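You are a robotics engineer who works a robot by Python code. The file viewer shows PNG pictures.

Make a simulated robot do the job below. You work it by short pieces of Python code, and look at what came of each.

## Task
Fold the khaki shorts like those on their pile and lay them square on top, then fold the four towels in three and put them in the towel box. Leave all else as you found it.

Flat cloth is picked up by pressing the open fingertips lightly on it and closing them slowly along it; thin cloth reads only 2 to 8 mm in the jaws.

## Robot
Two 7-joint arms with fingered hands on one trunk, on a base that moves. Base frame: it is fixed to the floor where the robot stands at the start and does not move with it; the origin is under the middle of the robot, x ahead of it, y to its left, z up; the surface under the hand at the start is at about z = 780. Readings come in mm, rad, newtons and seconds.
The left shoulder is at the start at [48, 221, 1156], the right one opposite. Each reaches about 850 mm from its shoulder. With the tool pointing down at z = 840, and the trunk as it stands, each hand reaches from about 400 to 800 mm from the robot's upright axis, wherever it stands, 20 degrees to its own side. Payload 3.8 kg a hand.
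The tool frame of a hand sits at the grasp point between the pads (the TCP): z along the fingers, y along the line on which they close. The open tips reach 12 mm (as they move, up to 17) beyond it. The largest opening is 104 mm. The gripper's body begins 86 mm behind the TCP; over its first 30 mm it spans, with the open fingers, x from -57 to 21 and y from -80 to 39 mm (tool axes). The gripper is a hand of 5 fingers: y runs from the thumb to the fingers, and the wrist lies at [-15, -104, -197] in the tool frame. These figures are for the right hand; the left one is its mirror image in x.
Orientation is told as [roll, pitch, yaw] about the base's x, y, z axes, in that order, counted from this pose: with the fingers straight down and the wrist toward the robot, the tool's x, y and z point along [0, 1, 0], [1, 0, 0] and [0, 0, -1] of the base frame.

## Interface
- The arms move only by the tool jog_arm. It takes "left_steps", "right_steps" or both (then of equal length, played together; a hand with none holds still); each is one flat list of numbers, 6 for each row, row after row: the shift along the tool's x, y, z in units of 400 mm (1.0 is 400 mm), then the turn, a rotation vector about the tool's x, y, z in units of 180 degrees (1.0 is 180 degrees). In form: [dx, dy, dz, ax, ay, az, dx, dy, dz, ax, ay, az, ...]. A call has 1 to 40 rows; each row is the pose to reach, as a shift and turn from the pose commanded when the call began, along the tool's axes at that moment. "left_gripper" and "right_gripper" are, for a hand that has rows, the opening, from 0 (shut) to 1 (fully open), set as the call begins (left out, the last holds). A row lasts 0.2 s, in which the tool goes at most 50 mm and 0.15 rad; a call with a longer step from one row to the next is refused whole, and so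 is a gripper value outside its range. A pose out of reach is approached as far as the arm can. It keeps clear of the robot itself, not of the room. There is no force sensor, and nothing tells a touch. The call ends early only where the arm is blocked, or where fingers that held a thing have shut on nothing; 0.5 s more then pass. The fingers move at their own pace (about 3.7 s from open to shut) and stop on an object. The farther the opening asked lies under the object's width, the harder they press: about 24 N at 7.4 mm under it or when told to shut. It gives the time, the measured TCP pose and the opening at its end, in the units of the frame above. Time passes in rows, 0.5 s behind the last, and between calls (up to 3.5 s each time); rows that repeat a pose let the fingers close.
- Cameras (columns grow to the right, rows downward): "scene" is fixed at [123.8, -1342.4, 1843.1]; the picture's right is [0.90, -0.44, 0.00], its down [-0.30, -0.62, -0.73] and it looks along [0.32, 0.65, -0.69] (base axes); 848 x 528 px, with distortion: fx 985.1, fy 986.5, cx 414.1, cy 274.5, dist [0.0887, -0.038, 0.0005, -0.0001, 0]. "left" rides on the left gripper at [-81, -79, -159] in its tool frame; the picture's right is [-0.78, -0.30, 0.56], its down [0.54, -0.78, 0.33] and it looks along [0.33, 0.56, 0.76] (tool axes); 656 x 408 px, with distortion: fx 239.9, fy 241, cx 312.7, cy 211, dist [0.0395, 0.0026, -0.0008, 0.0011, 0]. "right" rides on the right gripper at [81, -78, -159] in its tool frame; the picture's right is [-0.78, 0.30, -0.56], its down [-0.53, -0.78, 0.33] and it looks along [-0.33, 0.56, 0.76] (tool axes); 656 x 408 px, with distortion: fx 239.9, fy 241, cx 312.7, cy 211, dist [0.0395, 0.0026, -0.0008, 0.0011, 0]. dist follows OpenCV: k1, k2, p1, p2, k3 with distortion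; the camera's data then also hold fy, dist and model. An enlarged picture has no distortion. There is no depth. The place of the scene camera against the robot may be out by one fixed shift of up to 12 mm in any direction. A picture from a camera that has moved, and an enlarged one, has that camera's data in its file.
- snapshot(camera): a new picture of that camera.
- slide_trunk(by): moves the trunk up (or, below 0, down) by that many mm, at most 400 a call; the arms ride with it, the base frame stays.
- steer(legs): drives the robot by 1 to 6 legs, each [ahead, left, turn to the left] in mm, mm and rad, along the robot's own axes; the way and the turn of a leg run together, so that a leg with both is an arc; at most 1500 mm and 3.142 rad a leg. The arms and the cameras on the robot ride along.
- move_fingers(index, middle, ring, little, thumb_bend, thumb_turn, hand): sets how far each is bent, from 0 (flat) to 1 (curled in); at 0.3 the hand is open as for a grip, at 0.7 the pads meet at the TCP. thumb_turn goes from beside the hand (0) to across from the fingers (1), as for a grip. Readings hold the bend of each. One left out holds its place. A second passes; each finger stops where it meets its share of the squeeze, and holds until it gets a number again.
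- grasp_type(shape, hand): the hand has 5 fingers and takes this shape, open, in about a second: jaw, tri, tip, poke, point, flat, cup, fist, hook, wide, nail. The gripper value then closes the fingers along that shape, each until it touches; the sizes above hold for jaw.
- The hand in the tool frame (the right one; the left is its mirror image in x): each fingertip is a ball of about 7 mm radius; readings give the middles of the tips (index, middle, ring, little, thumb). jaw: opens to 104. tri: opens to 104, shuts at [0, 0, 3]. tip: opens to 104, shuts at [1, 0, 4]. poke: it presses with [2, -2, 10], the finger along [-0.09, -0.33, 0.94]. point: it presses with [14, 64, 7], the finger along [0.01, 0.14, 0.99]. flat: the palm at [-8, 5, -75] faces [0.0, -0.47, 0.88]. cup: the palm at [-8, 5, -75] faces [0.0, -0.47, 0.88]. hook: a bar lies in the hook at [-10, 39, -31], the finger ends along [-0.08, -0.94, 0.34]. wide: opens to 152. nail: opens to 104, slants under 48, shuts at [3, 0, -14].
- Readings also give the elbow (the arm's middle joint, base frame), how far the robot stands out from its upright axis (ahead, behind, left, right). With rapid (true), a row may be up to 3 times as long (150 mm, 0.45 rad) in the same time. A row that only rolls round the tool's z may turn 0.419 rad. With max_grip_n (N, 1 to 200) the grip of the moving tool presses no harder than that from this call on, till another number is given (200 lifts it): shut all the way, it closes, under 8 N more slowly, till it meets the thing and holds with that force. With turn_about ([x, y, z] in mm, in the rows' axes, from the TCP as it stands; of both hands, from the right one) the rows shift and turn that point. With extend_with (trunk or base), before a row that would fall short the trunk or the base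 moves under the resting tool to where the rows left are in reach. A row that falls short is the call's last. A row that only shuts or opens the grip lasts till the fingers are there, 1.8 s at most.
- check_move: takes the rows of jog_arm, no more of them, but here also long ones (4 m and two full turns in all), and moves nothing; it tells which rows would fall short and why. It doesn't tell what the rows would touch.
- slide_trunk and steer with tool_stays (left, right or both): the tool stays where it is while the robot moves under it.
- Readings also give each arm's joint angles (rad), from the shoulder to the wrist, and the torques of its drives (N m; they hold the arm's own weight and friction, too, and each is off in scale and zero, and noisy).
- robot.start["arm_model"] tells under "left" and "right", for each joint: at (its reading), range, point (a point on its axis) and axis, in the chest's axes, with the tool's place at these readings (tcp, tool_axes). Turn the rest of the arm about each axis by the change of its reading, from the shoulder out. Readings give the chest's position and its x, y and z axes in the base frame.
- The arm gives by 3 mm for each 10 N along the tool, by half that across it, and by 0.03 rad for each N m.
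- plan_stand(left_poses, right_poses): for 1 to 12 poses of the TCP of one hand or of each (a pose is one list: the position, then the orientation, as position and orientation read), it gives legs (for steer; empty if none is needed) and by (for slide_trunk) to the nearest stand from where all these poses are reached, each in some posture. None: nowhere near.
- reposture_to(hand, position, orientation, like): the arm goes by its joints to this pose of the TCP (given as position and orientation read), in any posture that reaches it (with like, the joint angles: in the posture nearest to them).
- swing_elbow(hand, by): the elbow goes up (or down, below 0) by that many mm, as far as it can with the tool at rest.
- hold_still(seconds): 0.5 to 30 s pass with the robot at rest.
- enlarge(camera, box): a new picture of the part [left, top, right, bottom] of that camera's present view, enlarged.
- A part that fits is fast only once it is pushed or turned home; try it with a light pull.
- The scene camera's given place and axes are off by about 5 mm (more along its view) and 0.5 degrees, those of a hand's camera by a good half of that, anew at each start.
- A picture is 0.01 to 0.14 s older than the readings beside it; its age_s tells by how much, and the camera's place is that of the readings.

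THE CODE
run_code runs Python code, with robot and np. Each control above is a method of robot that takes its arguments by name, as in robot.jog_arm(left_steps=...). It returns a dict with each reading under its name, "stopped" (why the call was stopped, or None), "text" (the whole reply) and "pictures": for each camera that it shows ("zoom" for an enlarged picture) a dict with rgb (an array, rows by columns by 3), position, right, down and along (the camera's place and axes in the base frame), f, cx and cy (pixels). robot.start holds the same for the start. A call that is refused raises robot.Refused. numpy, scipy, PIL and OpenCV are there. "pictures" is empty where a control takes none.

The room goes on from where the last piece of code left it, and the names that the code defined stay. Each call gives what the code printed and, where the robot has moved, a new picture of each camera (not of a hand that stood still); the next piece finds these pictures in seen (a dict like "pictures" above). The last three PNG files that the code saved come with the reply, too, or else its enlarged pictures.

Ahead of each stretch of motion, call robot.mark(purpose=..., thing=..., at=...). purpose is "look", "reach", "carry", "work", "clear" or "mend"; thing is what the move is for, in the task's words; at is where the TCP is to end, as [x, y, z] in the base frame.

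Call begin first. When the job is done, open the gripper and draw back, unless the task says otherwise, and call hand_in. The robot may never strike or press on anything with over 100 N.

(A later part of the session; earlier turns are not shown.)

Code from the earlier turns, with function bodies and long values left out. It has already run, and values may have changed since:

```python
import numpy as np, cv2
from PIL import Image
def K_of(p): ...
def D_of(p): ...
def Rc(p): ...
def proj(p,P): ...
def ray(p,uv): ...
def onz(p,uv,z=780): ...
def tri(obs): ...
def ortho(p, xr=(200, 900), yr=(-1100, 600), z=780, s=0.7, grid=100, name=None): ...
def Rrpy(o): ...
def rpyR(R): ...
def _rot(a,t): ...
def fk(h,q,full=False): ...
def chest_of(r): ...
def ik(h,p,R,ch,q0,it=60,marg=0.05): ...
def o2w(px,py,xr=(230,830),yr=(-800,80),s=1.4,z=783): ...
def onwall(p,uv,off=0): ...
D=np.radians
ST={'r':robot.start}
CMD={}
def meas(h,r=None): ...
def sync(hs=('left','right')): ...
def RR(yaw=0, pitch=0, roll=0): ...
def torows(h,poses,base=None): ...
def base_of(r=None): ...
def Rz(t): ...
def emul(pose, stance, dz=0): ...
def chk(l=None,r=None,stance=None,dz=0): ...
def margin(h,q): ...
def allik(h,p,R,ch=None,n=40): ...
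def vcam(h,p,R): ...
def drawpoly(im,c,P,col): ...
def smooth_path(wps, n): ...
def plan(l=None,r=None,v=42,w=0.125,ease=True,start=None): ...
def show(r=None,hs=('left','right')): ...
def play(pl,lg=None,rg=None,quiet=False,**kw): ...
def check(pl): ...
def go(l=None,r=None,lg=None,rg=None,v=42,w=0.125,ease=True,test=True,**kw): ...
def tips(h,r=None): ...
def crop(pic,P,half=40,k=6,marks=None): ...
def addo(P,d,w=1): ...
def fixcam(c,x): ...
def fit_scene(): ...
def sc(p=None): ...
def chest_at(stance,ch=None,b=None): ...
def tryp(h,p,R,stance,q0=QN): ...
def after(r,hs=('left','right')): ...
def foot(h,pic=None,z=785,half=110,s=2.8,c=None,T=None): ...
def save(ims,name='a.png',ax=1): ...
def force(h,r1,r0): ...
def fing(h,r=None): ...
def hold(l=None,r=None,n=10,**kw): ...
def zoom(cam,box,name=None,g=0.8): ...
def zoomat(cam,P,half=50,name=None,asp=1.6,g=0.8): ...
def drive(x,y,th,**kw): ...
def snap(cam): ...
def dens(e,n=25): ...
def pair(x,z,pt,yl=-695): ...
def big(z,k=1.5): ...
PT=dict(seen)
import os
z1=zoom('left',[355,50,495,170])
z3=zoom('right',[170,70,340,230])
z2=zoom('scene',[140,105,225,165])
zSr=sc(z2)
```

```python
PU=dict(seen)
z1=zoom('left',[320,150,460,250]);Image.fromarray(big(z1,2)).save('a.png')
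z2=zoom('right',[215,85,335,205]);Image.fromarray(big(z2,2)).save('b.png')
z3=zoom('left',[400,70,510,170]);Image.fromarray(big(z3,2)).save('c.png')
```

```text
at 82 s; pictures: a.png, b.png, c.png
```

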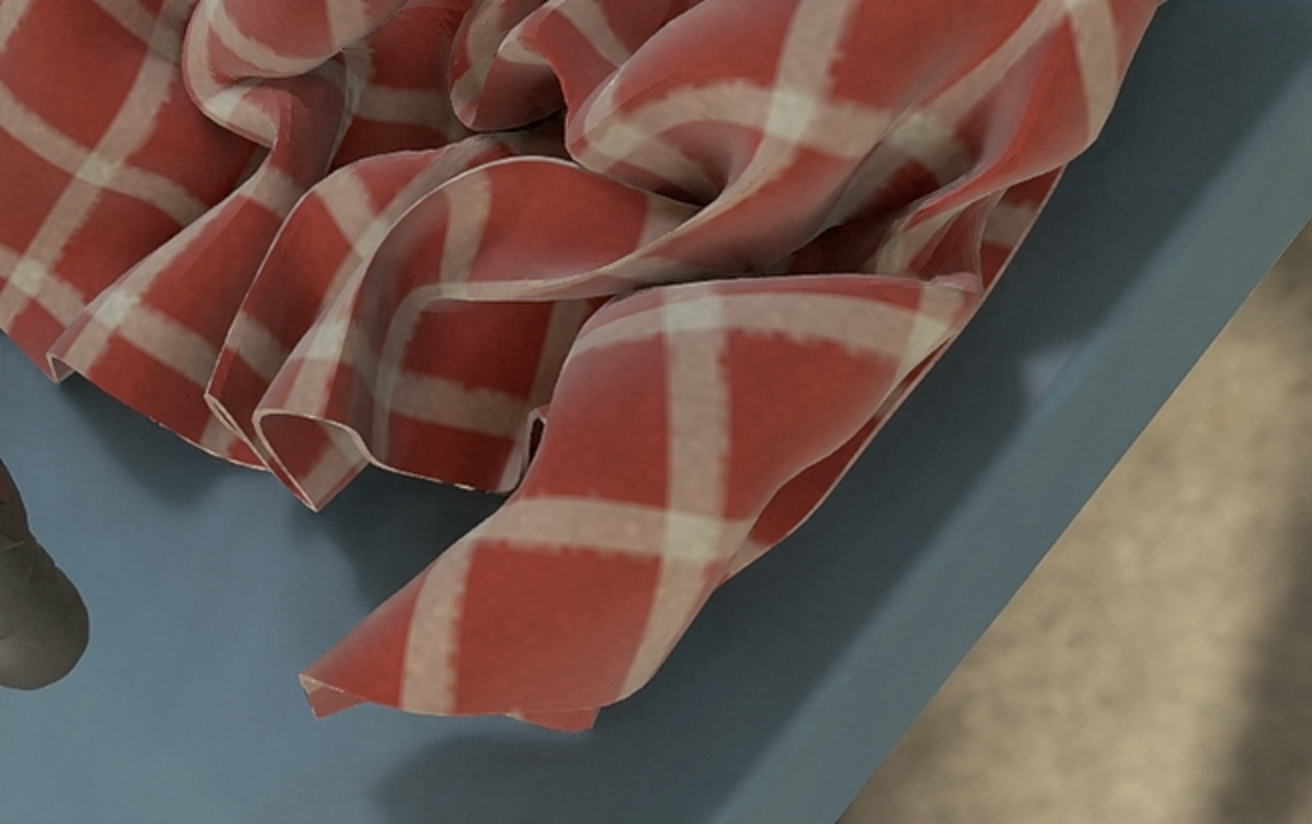

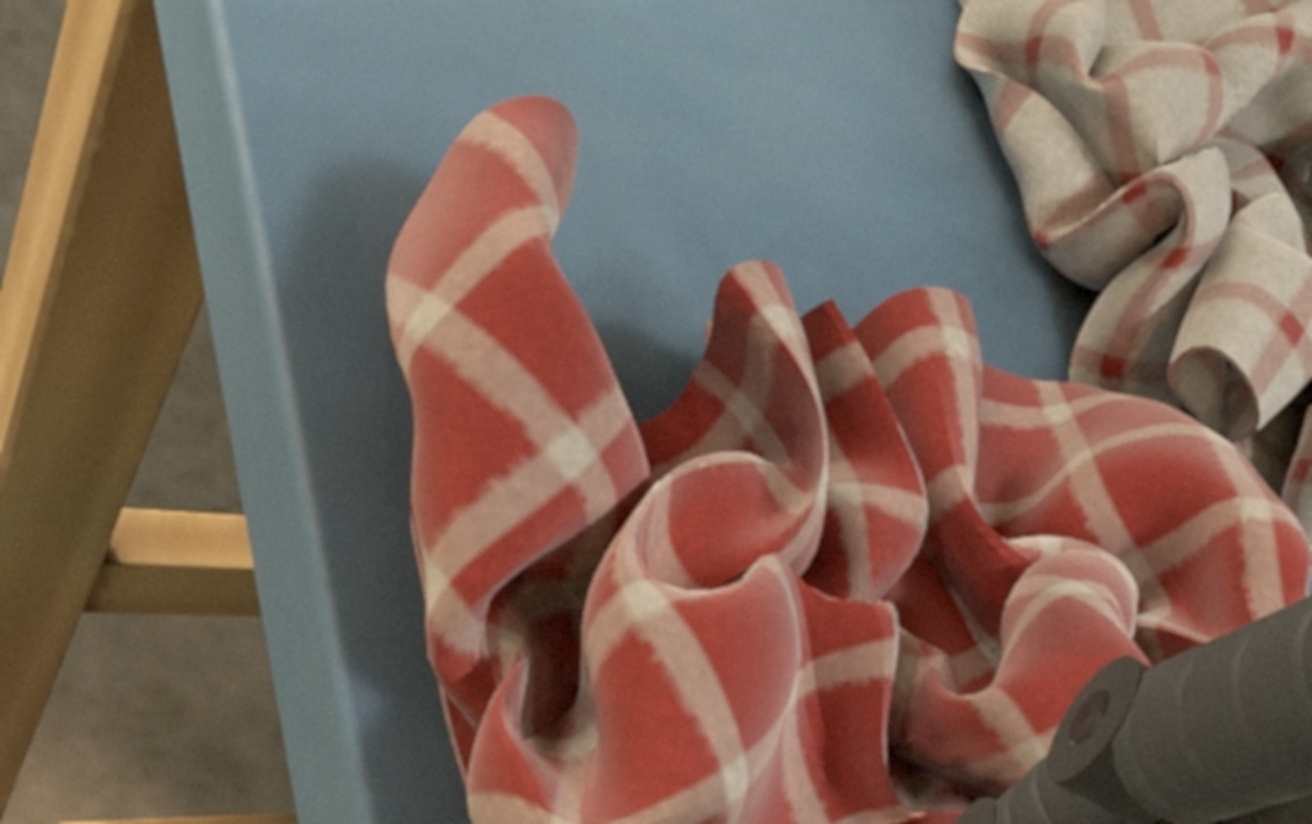

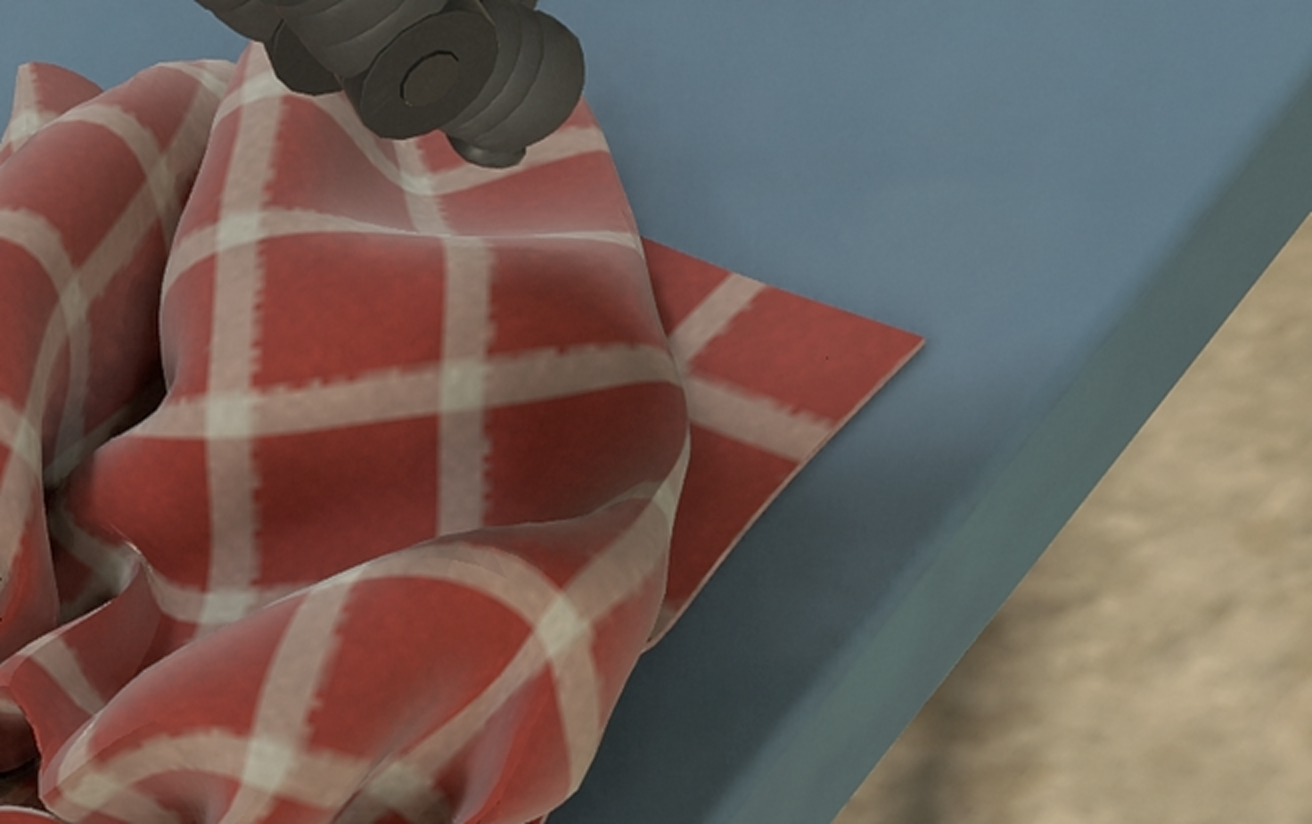

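```python
print('C4',onz(z1,np.array([[592,728],[730,575],[810,520],[900,400],[1060,175]])/2,782).round())
print('C1',onz(z3,np.array([[924,338],[660,635],[645,240]])/2,782).round())
print('hood top',tri([(z1,np.array([360,695])/2),(z2,np.array([535,97])/2),(zSr,np.array([378,127])/1.5)]))
print('hood far',tri([(z1,np.array([300,678])/2),(zSr,np.array([484,222])/1.5)]))
print('cross',tri([(z1,np.array([690,535])/2),(z2,np.array([422,320])/2)]), tri([(z1,np.array([695,312])/2),(z2,np.array([570,452])/2),(zSr,np.array([365,400])/1.5)]))
save([ortho(PU['left'],xr=(290,540),yr=(0,320),s=2.4,grid=25,z=782),ortho(PU['right'],xr=(290,540),yr=(0,320),s=2.4,grid=25,z=782)],'a.png')
```

```text
C4 [[364. 216. 782.]
 [358. 188. 782.]
 [352. 177. 782.]
 [350. 157. 782.]
 [347. 119. 782.]]
C1 [[336.  39. 782.]
 [346.  89. 782.]
 [379.  25. 782.]]
hood top (array([373.30710944, 230.93001797, 820.88959958]), [0.5221397591012099, 1.6642852218131796, 1.4123528616743732])
hood far (array([389.23319915, 230.69866433, 805.31283368]), [4.067388795588334, 4.067388795588482])
cross (array([345.62211318, 193.19168082, 814.72090508]), [2.845609457983587, 2.845609457983539]) (array([356.82445737, 167.49060146, 821.67799896]), [3.0838870287364832, 1.8538737711199826, 1.65391096806934])
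at 82 s; pictures: a.png
```

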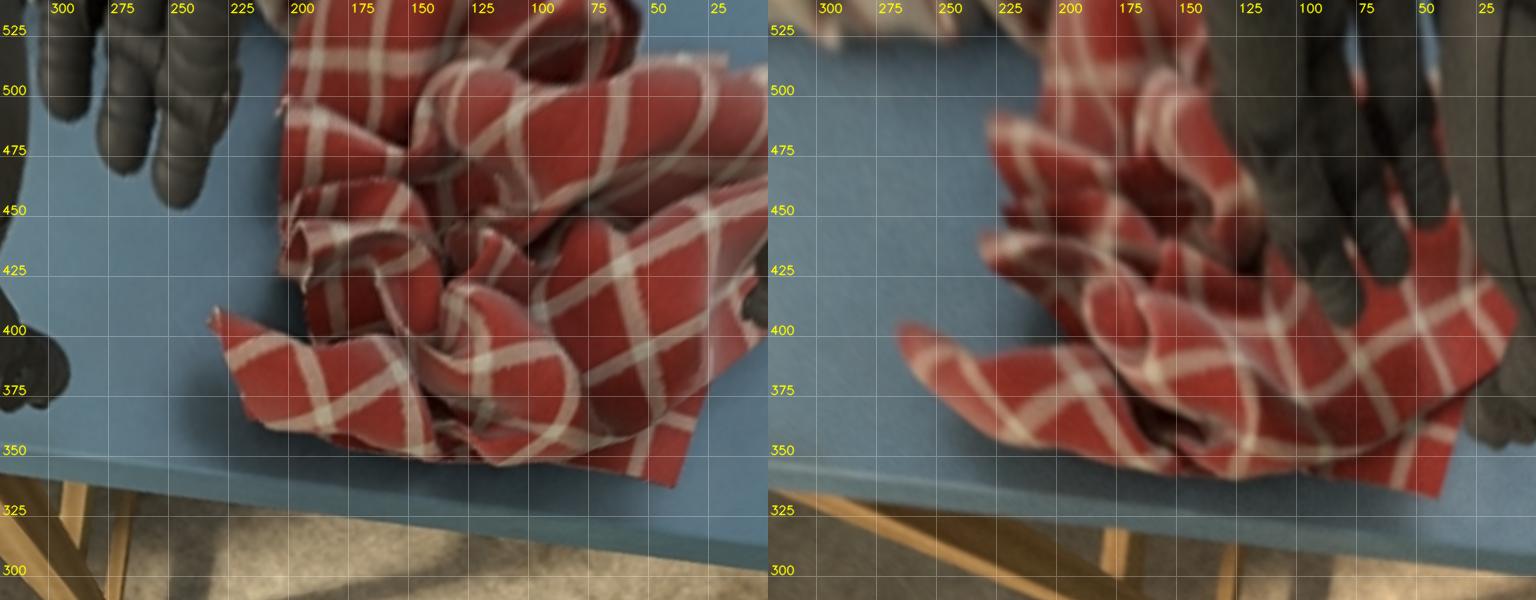

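```python
zS2=zSr
for a_,b_ in [((320,718),(484,222)),((300,678),(484,222)),((300,678),(448,165)),((305,685),(448,165)),((425,710),(300,170)),((365,700),(440,335)),((470,530),(335,235))]:
    X,e=tri([(z1,np.array(a_)/2),(zS2,np.array(b_)/1.5)]);print(a_,b_,X.round(1),np.round(e,1))
print(tri([(z1,np.array([425,710])/2),(z2,np.array([478,118])/2),(zS2,np.array([300,170])/1.5)]))
print(tri([(z1,np.array([640,685])/2),(z2,np.array([392,285])/2),(zS2,np.array([228,350])/1.5)]))
z4=zoom('left',[335,205,400,250]);Image.fromarray(big(z4,2)).save('a.png')
```

```text
(320, 718) (484, 222) [388.2 234.5 801.2] [1.9 1.9]
(300, 678) (484, 222) [389.2 230.7 805.3] [4.1 4.1]
(300, 678) (448, 165) [384.8 231.5 814.2] [2.4 2.4]
(305, 685) (448, 165) [384.6 232.1 813.5] [2. 2.]
(425, 710) (300, 170) [363.1 227.9 820.8] [1.1 1.1]
(365, 700) (440, 335) [382.2 227.5 793.3] [7.4 7.4]
(470, 530) (335, 235) [364.7 205.3 825.8] [3.8 3.8]
(array([362.64040683, 227.78516992, 819.65031253]), [2.0269412154234514, 2.0109648152596646, 0.5943406188146811])
(array([346.52731155, 209.41816283, 804.89888227]), [2.9930771162380125, 3.534062946214937, 2.449465702631981])
at 82 s; pictures: a.png
```

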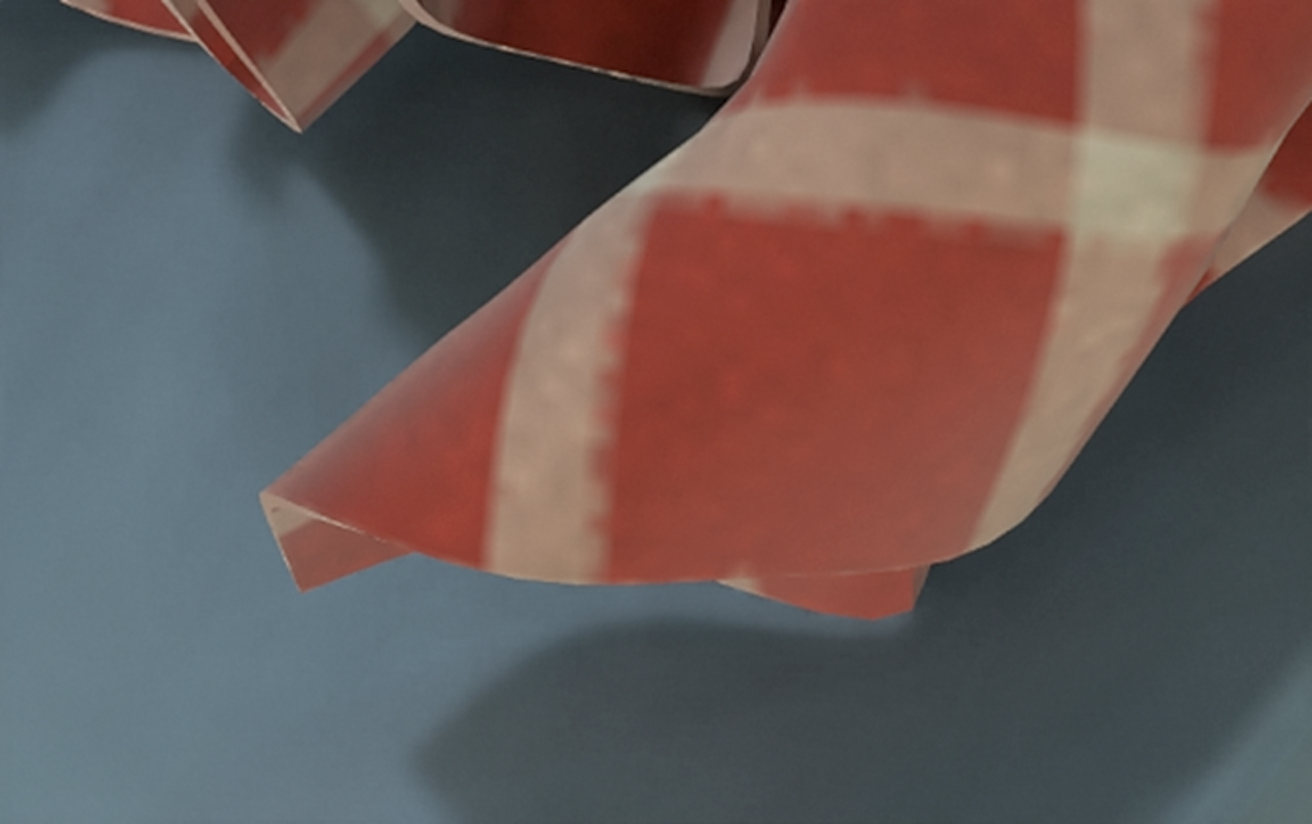

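```python
r=drive(-40,-120,D(20),tool_stays='both');show()
RL=RR(-30,0,-30);RRt=RR(33,-1,0)
r0=ST['r']
r=go(l=[([400,254,822],RL),([392,240,809],RL),([379,217,806],RL)],r=[([330,40,812],RRt),([331,41,798],RRt),([342,48,797],RRt)],lg=0.27,rg=0.3,v=[25,10,9])
for h in ('left','right'): print(force(h,r,r0).round(1));fing(h)
seen['left']=snap('left');seen['right']=snap('right')
save([zoomat('right',meas('right')[0],45)['g'],zoomat('left',meas('left')[0],45)['g']],'b.png')
```

```text
asked [ -40.    -120.       0.349] got [-35.7, -121.2, 0.352] None t 86.3
left [349.3 263.7 885.4] [  0.1  -4.8 -32.2] err [0. 0. 0.] w 44.5 q [ 0.7   1.14 -0.62  1.89  1.51 -1.   -0.44] elb [ -71.  377. 1051.]
right [339.   49.9 860.8] [-0.2 -0.2 44.9] err [0. 0. 0.] w 38.2 q [ 0.78  0.43 -1.04  2.14  0.36 -1.55  0.78] elb [ 283. -342.  942.]
t 86.3 base [-35.7, -121.2, 0.352] chest [-30.9, -118.8, 1159.9] stopped None
left [379.  218.  806.5] [-29.9   0.  -30. ] err [0.  1.  0.5] w 26.9 q [ 0.81  0.74 -0.71  1.33  1.7  -1.27 -0.51] elb [ 18. 329. 990.]
right [342.5  48.3 797.4] [ 0.1 -1.1 33.1] err [0.5 0.3 0.4] w 29.6 q [ 0.66  0.4  -1.11  2.04  0.12 -1.5   0.97] elb [ 256. -345.  920.]
t 88.8 base [-35.7, -121.2, 0.352] chest [-30.8, -118.3, 1159.9] stopped None
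[ 1.4  3.4 -2. ]
  left w 26.9 bend [0.59, 0.59, 0.6, 0.59, 0.6, 1.0] tips [[-6, 20, 4], [11, 21, 4], [27, 21, 0], [43, 24, -12], [0, -22, 3]]
[ 1.4  0.6 -0.2]
  right w 29.6 bend [0.58, 0.58, 0.58, 0.58, 0.59, 1.0] tips [[6, 23, 4], [-10, 22, 4], [-28, 23, 0], [-43, 26, -12], [0, -22, 3]]
at 89 s; pictures: scene, right, left, b.png
```

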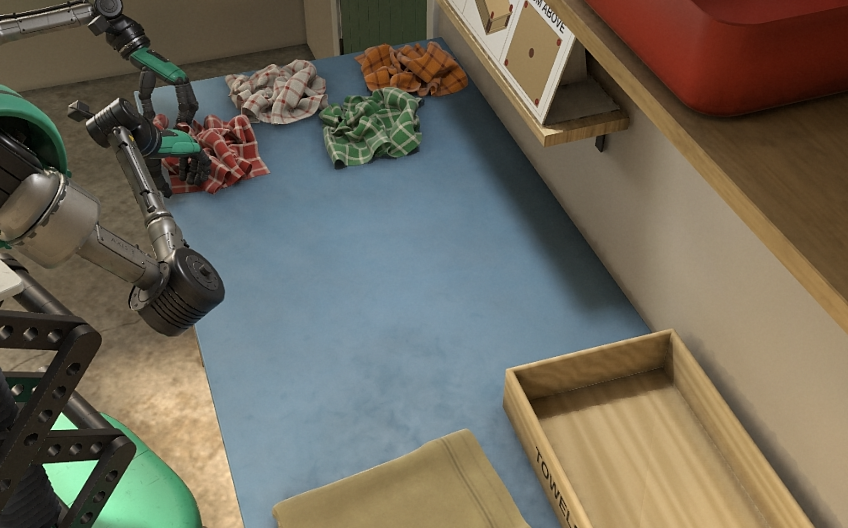

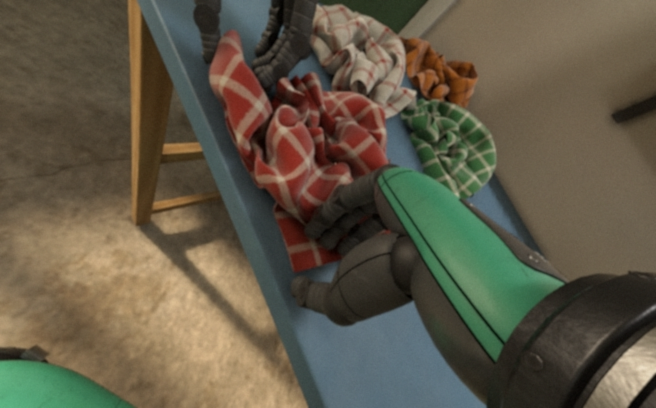

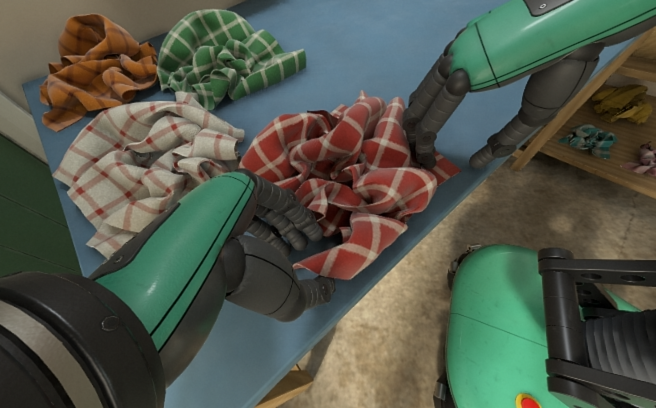

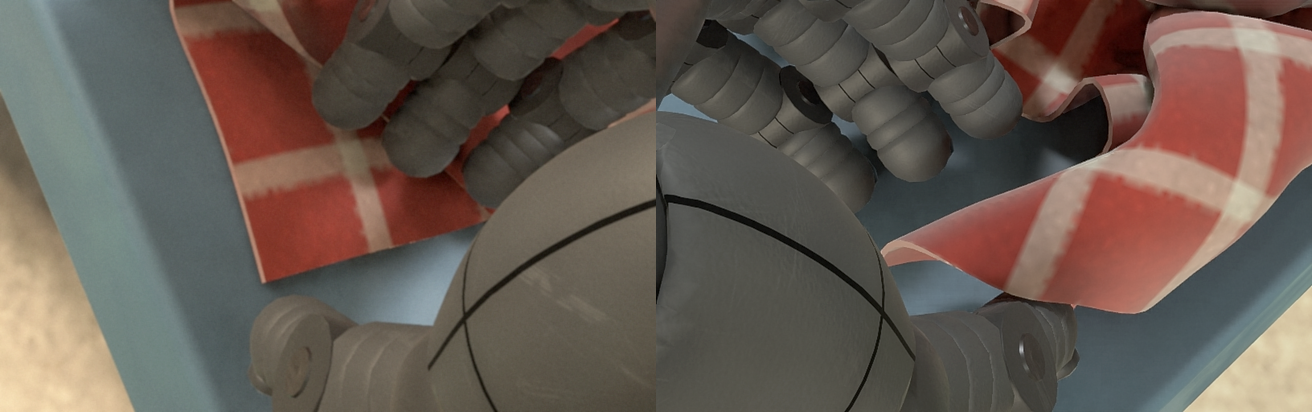

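```python
robot.mark(purpose='work',thing='red towel, pinch both near corners',at=[342,48,794])
r=hold(l=([378,215,805],RL),r=([342,48,790],RRt),n=2,quiet=True)
print(force('right',r,r0).round(1),meas('right')[0])
r=hold(l=True,r=True,n=5,lg=0,rg=0)
for h in ('left','right'): print(force(h,r,r0).round(1));fing(h)
def hz(half=45,name='b.png'):
    for h in ('left','right'): seen[h]=snap(h)
    save([zoomat('left',meas('left')[0],half)['g'],zoomat('right',meas('right')[0],half)['g']],name)
hz()
```

```text
[1.1 0.5 7.4] [341.8  48.8 794. ]
left [378.  214.9 805.8] [-30.1   0.  -30.1] err [ 0.  -0.1  0.8] w 0.0 q [ 0.8   0.74 -0.71  1.34  1.7  -1.26 -0.51] elb [ 17. 329. 989.]
right [342.6  48.6 793.7] [ 0.2 -1.4 33.1] err [0.6 0.6 3.7] w 0.0 q [ 0.65  0.4  -1.11  2.04  0.11 -1.48  0.98] elb [ 254. -346.  919.]
t 92.4 base [-35.7, -121.2, 0.352] chest [-31.4, -118.8, 1159.6] stopped None
[ 0.9  2.9 -1. ]
  left w 0.0 bend [0.7, 0.71, 0.72, 0.72, 0.7, 1.0] tips [[-7, 3, 4], [12, 1, 4], [27, 0, 0], [43, 3, -13], [1, -4, 2]]
[ 2.2 -0.5  7.6]
  right w 0.0 bend [0.7, 0.72, 0.72, 0.72, 0.7, 1.0] tips [[8, 2, 4], [-9, -2, 4], [-28, 0, 0], [-43, 2, -13], [0, -1, 2]]
at 92 s; pictures: scene, right, left, b.png
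```

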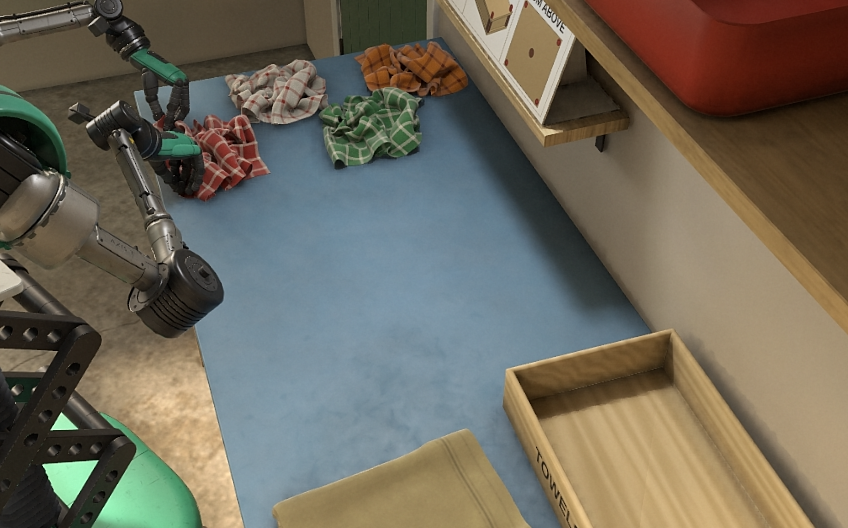

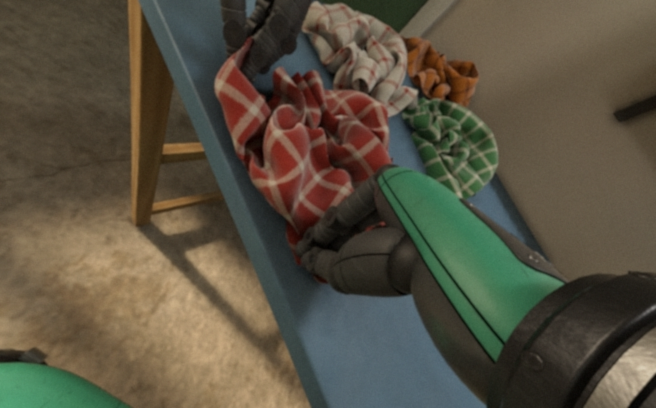

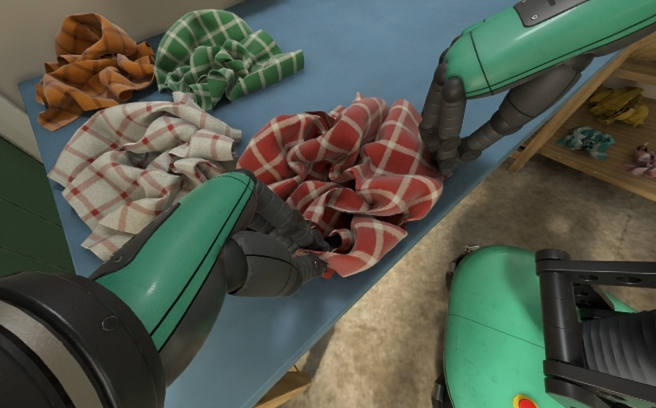

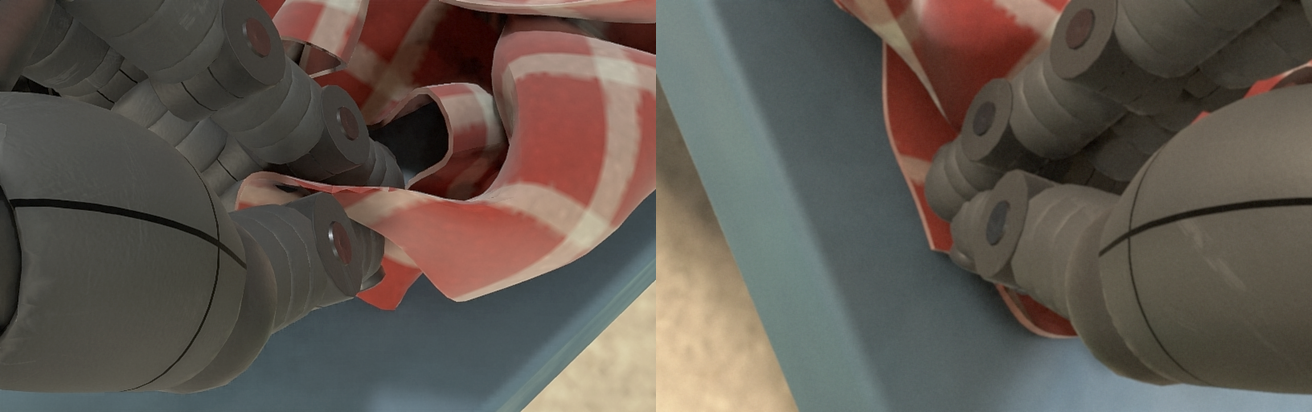

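```python
seen['scene']=robot.snapshot(camera='scene')['pictures']['scene']
save([zoomat('left',meas('right')[0],35)['g'],zoomat('scene',meas('right')[0],30)['g']],'a.png')
```

```text
at 92 s; pictures: a.png
```

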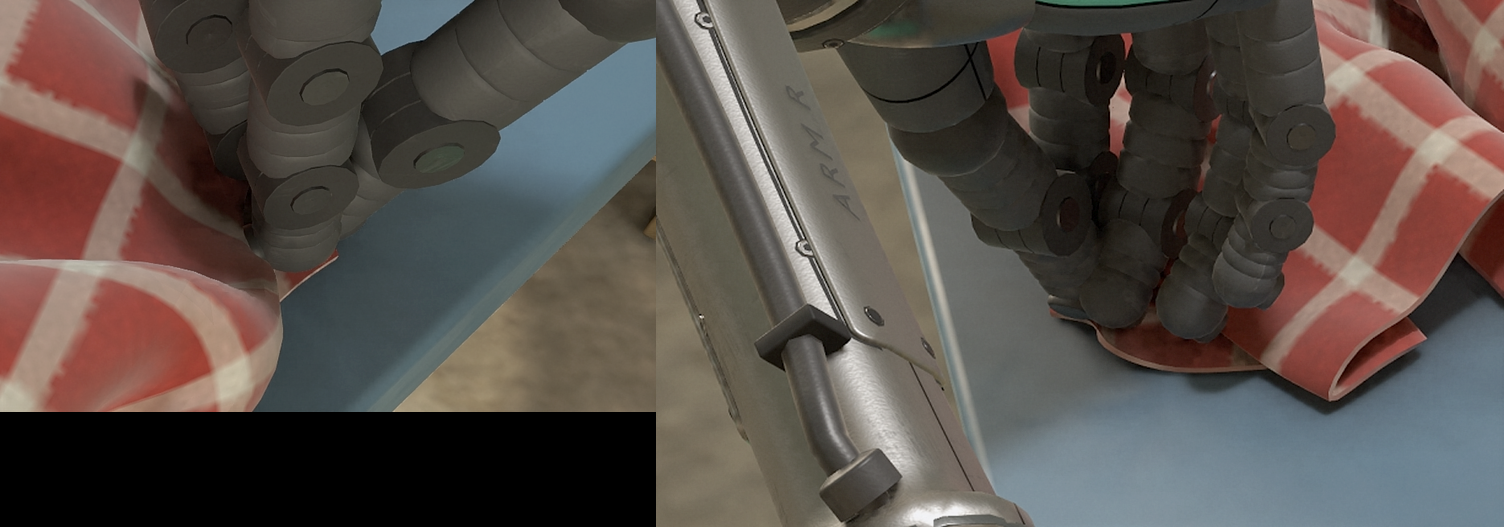

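```python
robot.mark(purpose='work',thing='red towel, lift by its near corners',at=[340,20,900])
r=go(l=[([378,220,840],RL)],r=[([338,42,825],RRt)],v=14)
hz()
```

```text
left [377.6 220.9 840.3] [-30.1   0.  -30.1] err [-0.4  0.9  0.3] w 0.0 q [ 0.84  0.77 -0.68  1.39  1.71 -1.31 -0.45] elb [ 16. 337. 999.]
right [338.3  42.4 824.8] [ 0.1 -1.1 33.1] err [ 0.3  0.4 -0.2] w 0.0 q [ 0.69  0.41 -1.09  2.12  0.15 -1.58  0.97] elb [ 263. -345.  925.]
t 93.5 base [-35.7, -121.2, 0.352] chest [-30.7, -117.9, 1159.3] stopped None
at 94 s; pictures: scene, right, left, b.png
```

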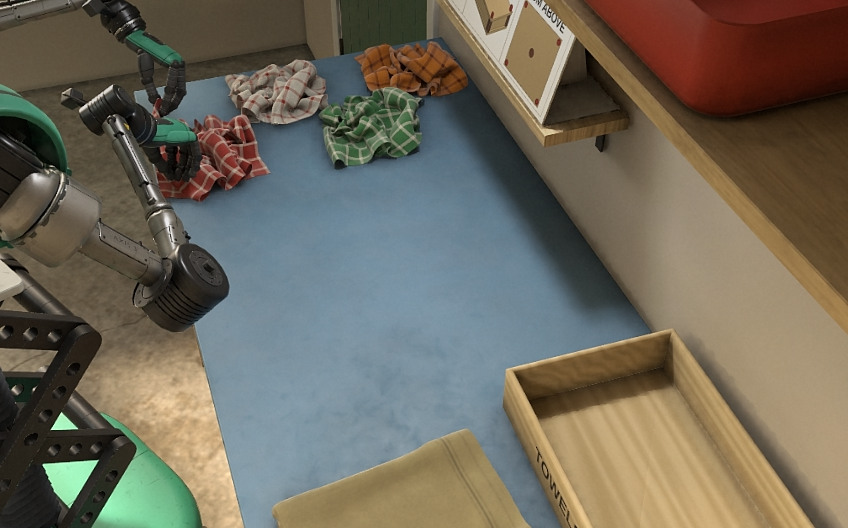

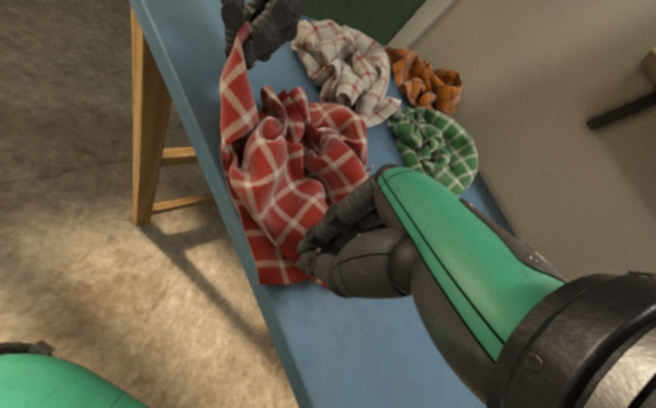

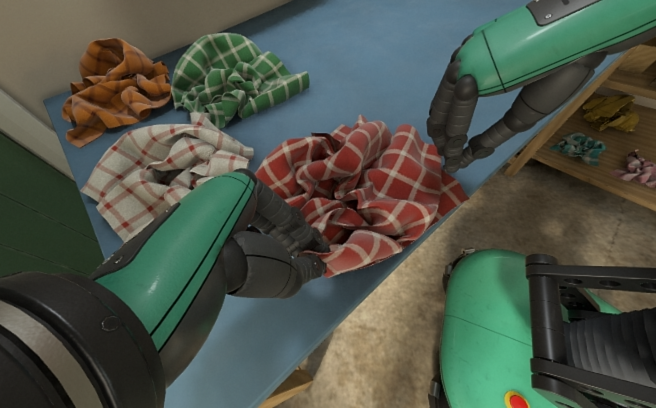

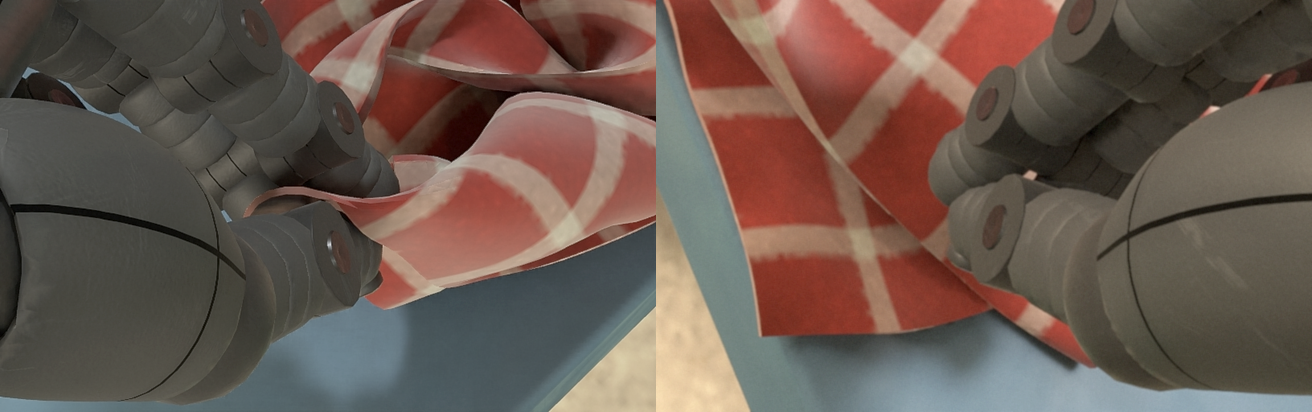

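```python
save([ortho(seen['right'],xr=(280,420),yr=(-20,140),s=4.5,grid=20,z=781),ortho(seen['left'],xr=(280,420),yr=(-20,140),s=4.5,grid=20,z=781)],'a.png')
```

```text
at 94 s; pictures: a.png
```

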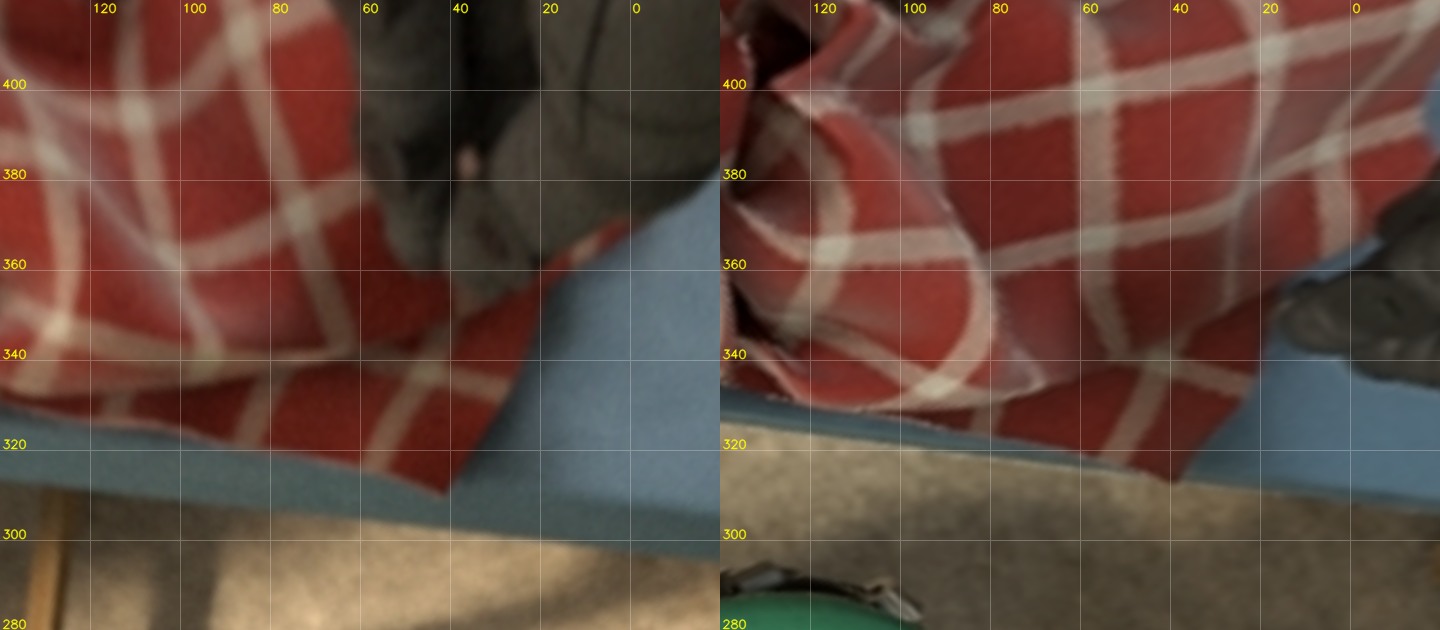

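```python
robot.mark(purpose='mend',thing='red towel, near-right corner',at=[305,43,785])
r=drive(-175,-50,D(5),tool_stays='left');show()
def tcp_for(tip,R,off): return np.array(tip,float)-R@np.array(off,float)
RRt=RR(3,-40,0);offF=[0,22.5,4]
r=go(r=[(tcp_for([325,46,835],RRt,offF),RRt),(tcp_for([337,43,803],RRt,offF),RRt)],rg=0.3,v=[30,15])
save([foot('right',snap('right'),z=781,half=70,s=4.5)],'a.png')
```

```text
asked [-1.75e+02 -5.00e+01  8.70e-02] got [-175.5, -47.5, 0.081] None t 97.6
left [379.4 219.7 839.9] [-29.9   0.1 -30.4] err [0. 0. 0.] w 0.0 q [ 0.93  0.73 -0.68  1.16  1.67 -1.22 -0.39] elb [  17.  370. 1010.]
right [229.3   8.8 824.9] [ 0.1 -1.1 17.8] err [ 1.1 -0.9 -0.1] w 0.0 q [ 0.69  0.41 -1.09  2.12  0.15 -1.58  0.97] elb [  55. -345.  925.]
t 97.6 base [-175.5, -47.5, 0.081] chest [-168.7, -49.0, 1159.2] stopped None
right [318.1  41.5 792.2] [  0.1 -40.1   3.3] err [ 0.9 -0.5  0.6] w 32.0 q [ 0.64  0.28 -1.34  1.71 -0.79 -1.34  1.53] elb [  39. -306.  904.]
t 100.1 base [-175.4, -47.5, 0.081] chest [-168.2, -49.0, 1158.8] stopped None
at 100 s; pictures: scene, right, a.png
```

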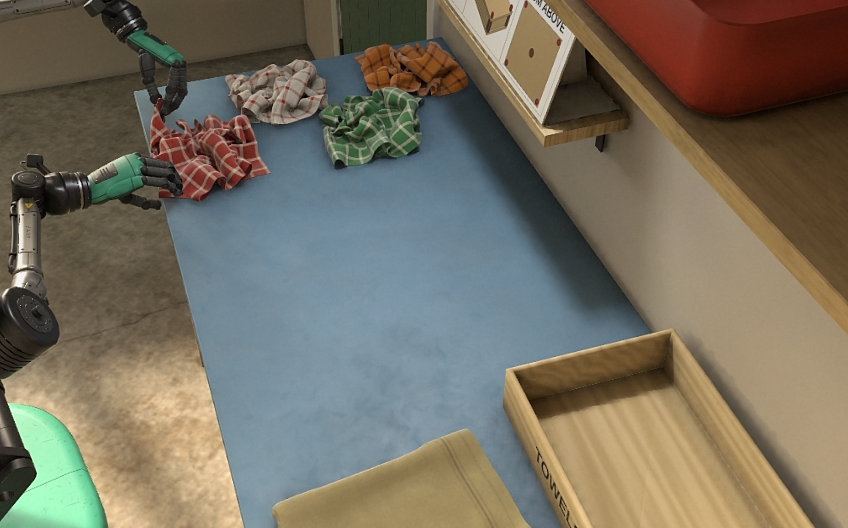

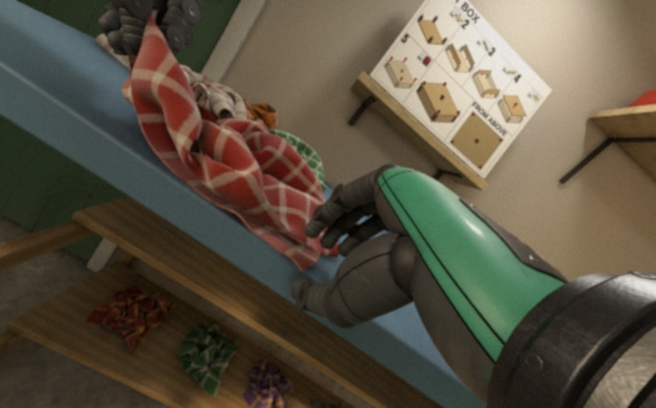

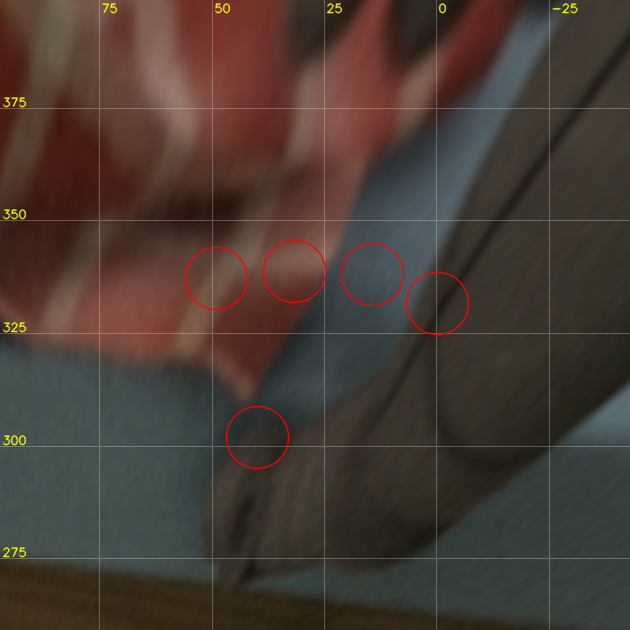

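```python
r0=ST['r']
r=go(r=[(tcp_for([337,45,786],RRt,offF),RRt),(tcp_for([319,44,786],RRt,offF),RRt)],v=[8,5],ease=False)
print(force('right',r,r0).round(1),tips('right').round())
seen['right']=snap('right');seen['scene']=robot.snapshot(camera='scene')['pictures']['scene']
save([zoomat('right',meas('right')[0],45)['g'],zoomat('scene',meas('right')[0],30)['g']],'a.png')
```

```text
right [301.6  42.9 777.4] [  0.3 -40.4   3.1] err [ 2.4 -0.1  2.8] w 33.1 q [ 0.61  0.27 -1.38  1.69 -0.83 -1.36  1.57] elb [  32. -305.  901.]
t 101.8 base [-175.4, -47.5, 0.081] chest [-168.7, -49.1, 1159.3] stopped None
[4.1 0.4 5.2] [[320.  50. 789.]
 [323.  33. 790.]
 [321.  16. 792.]
 [315.   1. 802.]
 [285.  41. 760.]]
at 102 s; pictures: scene, right, a.png
```

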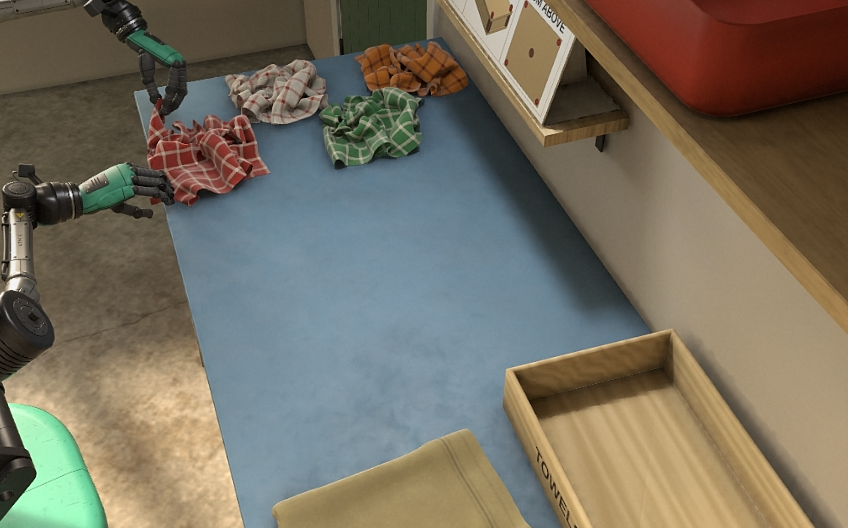

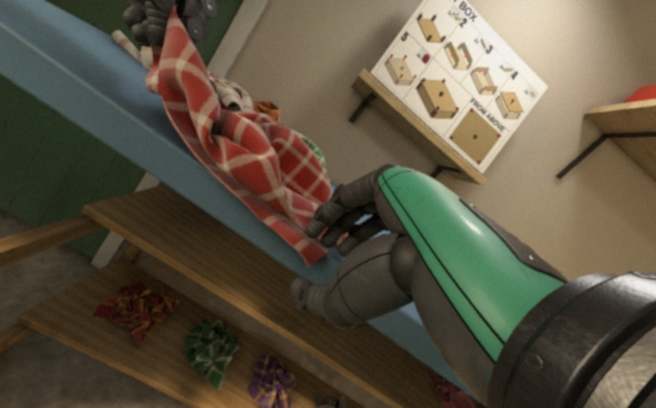

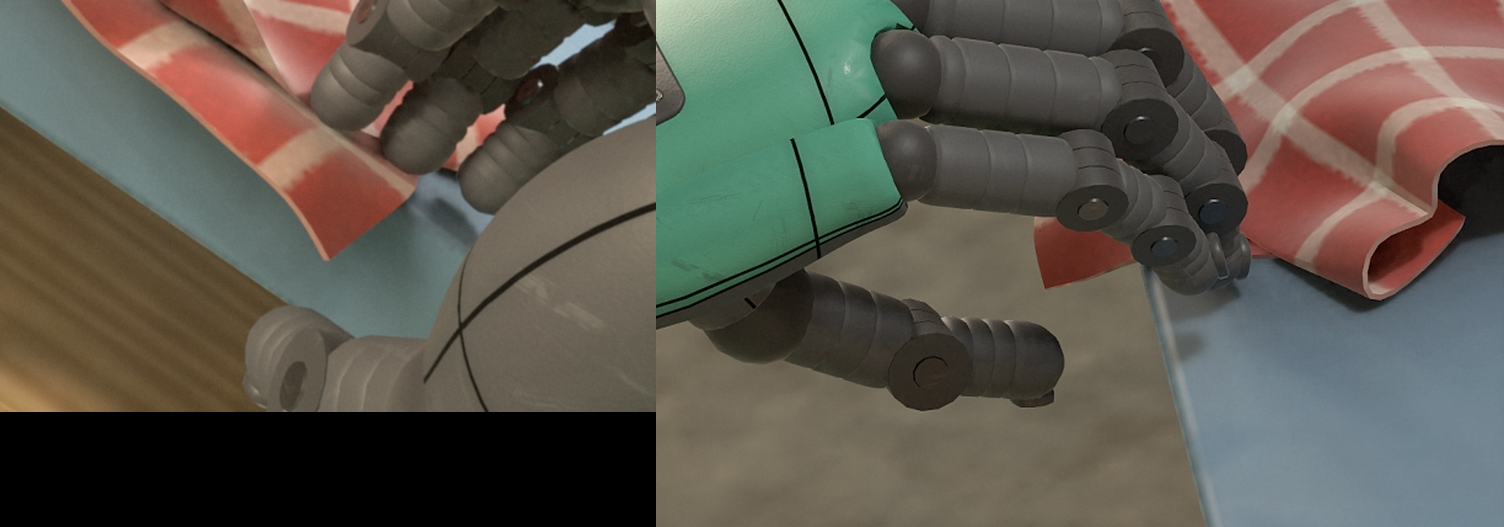

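```python
pf=tcp_for([313,44,787.5],RRt,[0,5,4]);p0=CMD['right'][0]
pl={'right':[(p0+(pf-p0)*f,RRt) for f in (0.25,0.45,0.65,0.82,0.95,1,1)]}
r=play(pl,rg=0);fing('right');print(force('right',r,r0).round(1),tips('right').round())
seen['right']=snap('right');seen['scene']=robot.snapshot(camera='scene')['pictures']['scene']
save([zoomat('right',meas('right')[0],45)['g'],zoomat('scene',meas('right')[0],30)['g']],'a.png')
```

```text
right [307.1  43.4 787.3] [  0.1 -40.    3.2] err [ 0.5 -0.3 -0.1] w 14.8 q [ 0.62  0.27 -1.36  1.71 -0.8  -1.36  1.54] elb [  35. -305.  902.]
t 103.7 base [-175.5, -47.5, 0.081] chest [-168.6, -49.0, 1159.2] stopped None
  right w 14.8 bend [0.57, 0.58, 0.66, 0.71, 0.7, 1.0] tips [[7, 25, 4], [-12, 23, 4], [-29, 12, 0], [-42, 4, -12], [0, -6, 4]]
[-0.7  0.3 -1.4] [[329.  51. 800.]
 [328.  33. 799.]
 [318.  15. 795.]
 [304.   1. 799.]
 [305.  44. 780.]]
at 104 s; pictures: scene, right, a.png
```

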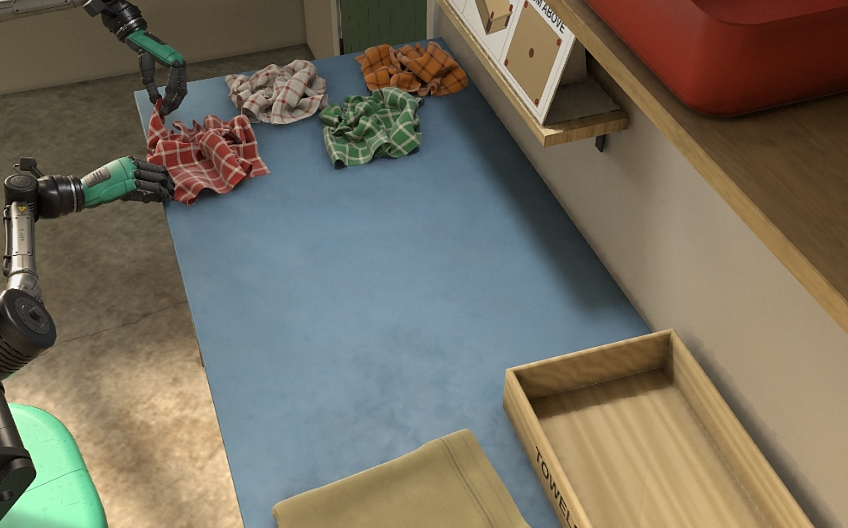

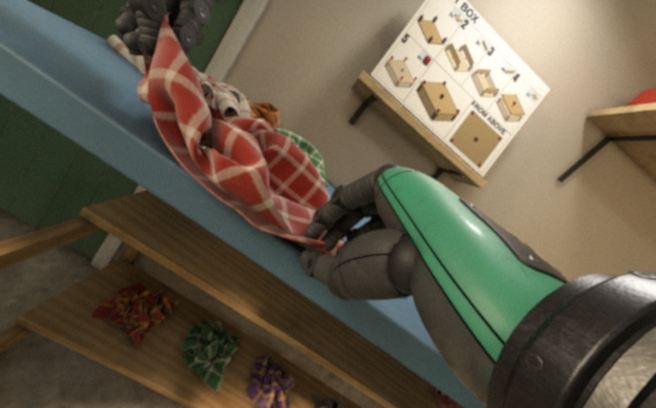

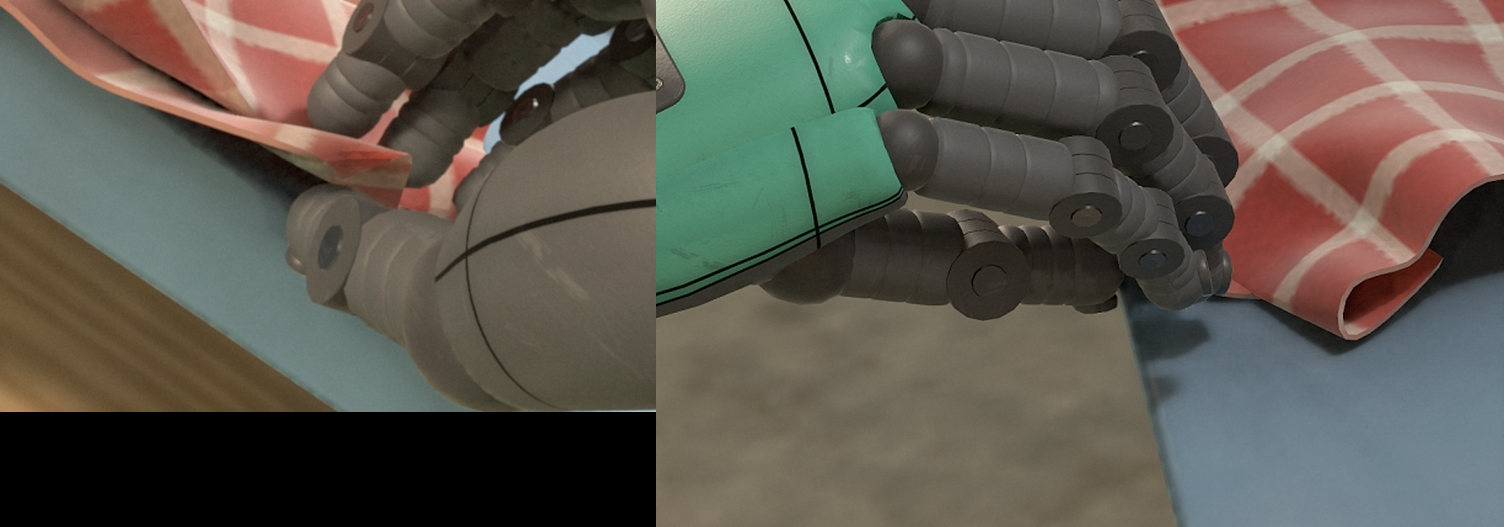

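```python
seen['left']=snap('left')
zl=zoomat('left',meas('right')[0],35);zr=zoomat('right',meas('right')[0],35)
save([zl['g'],zr['g']],'a.png')
rr=robot.snapshot(camera='right');print(rr.get('right_bend'),rr.get('right_grip_width'))
```

```text
None None
at 104 s; pictures: a.png
```

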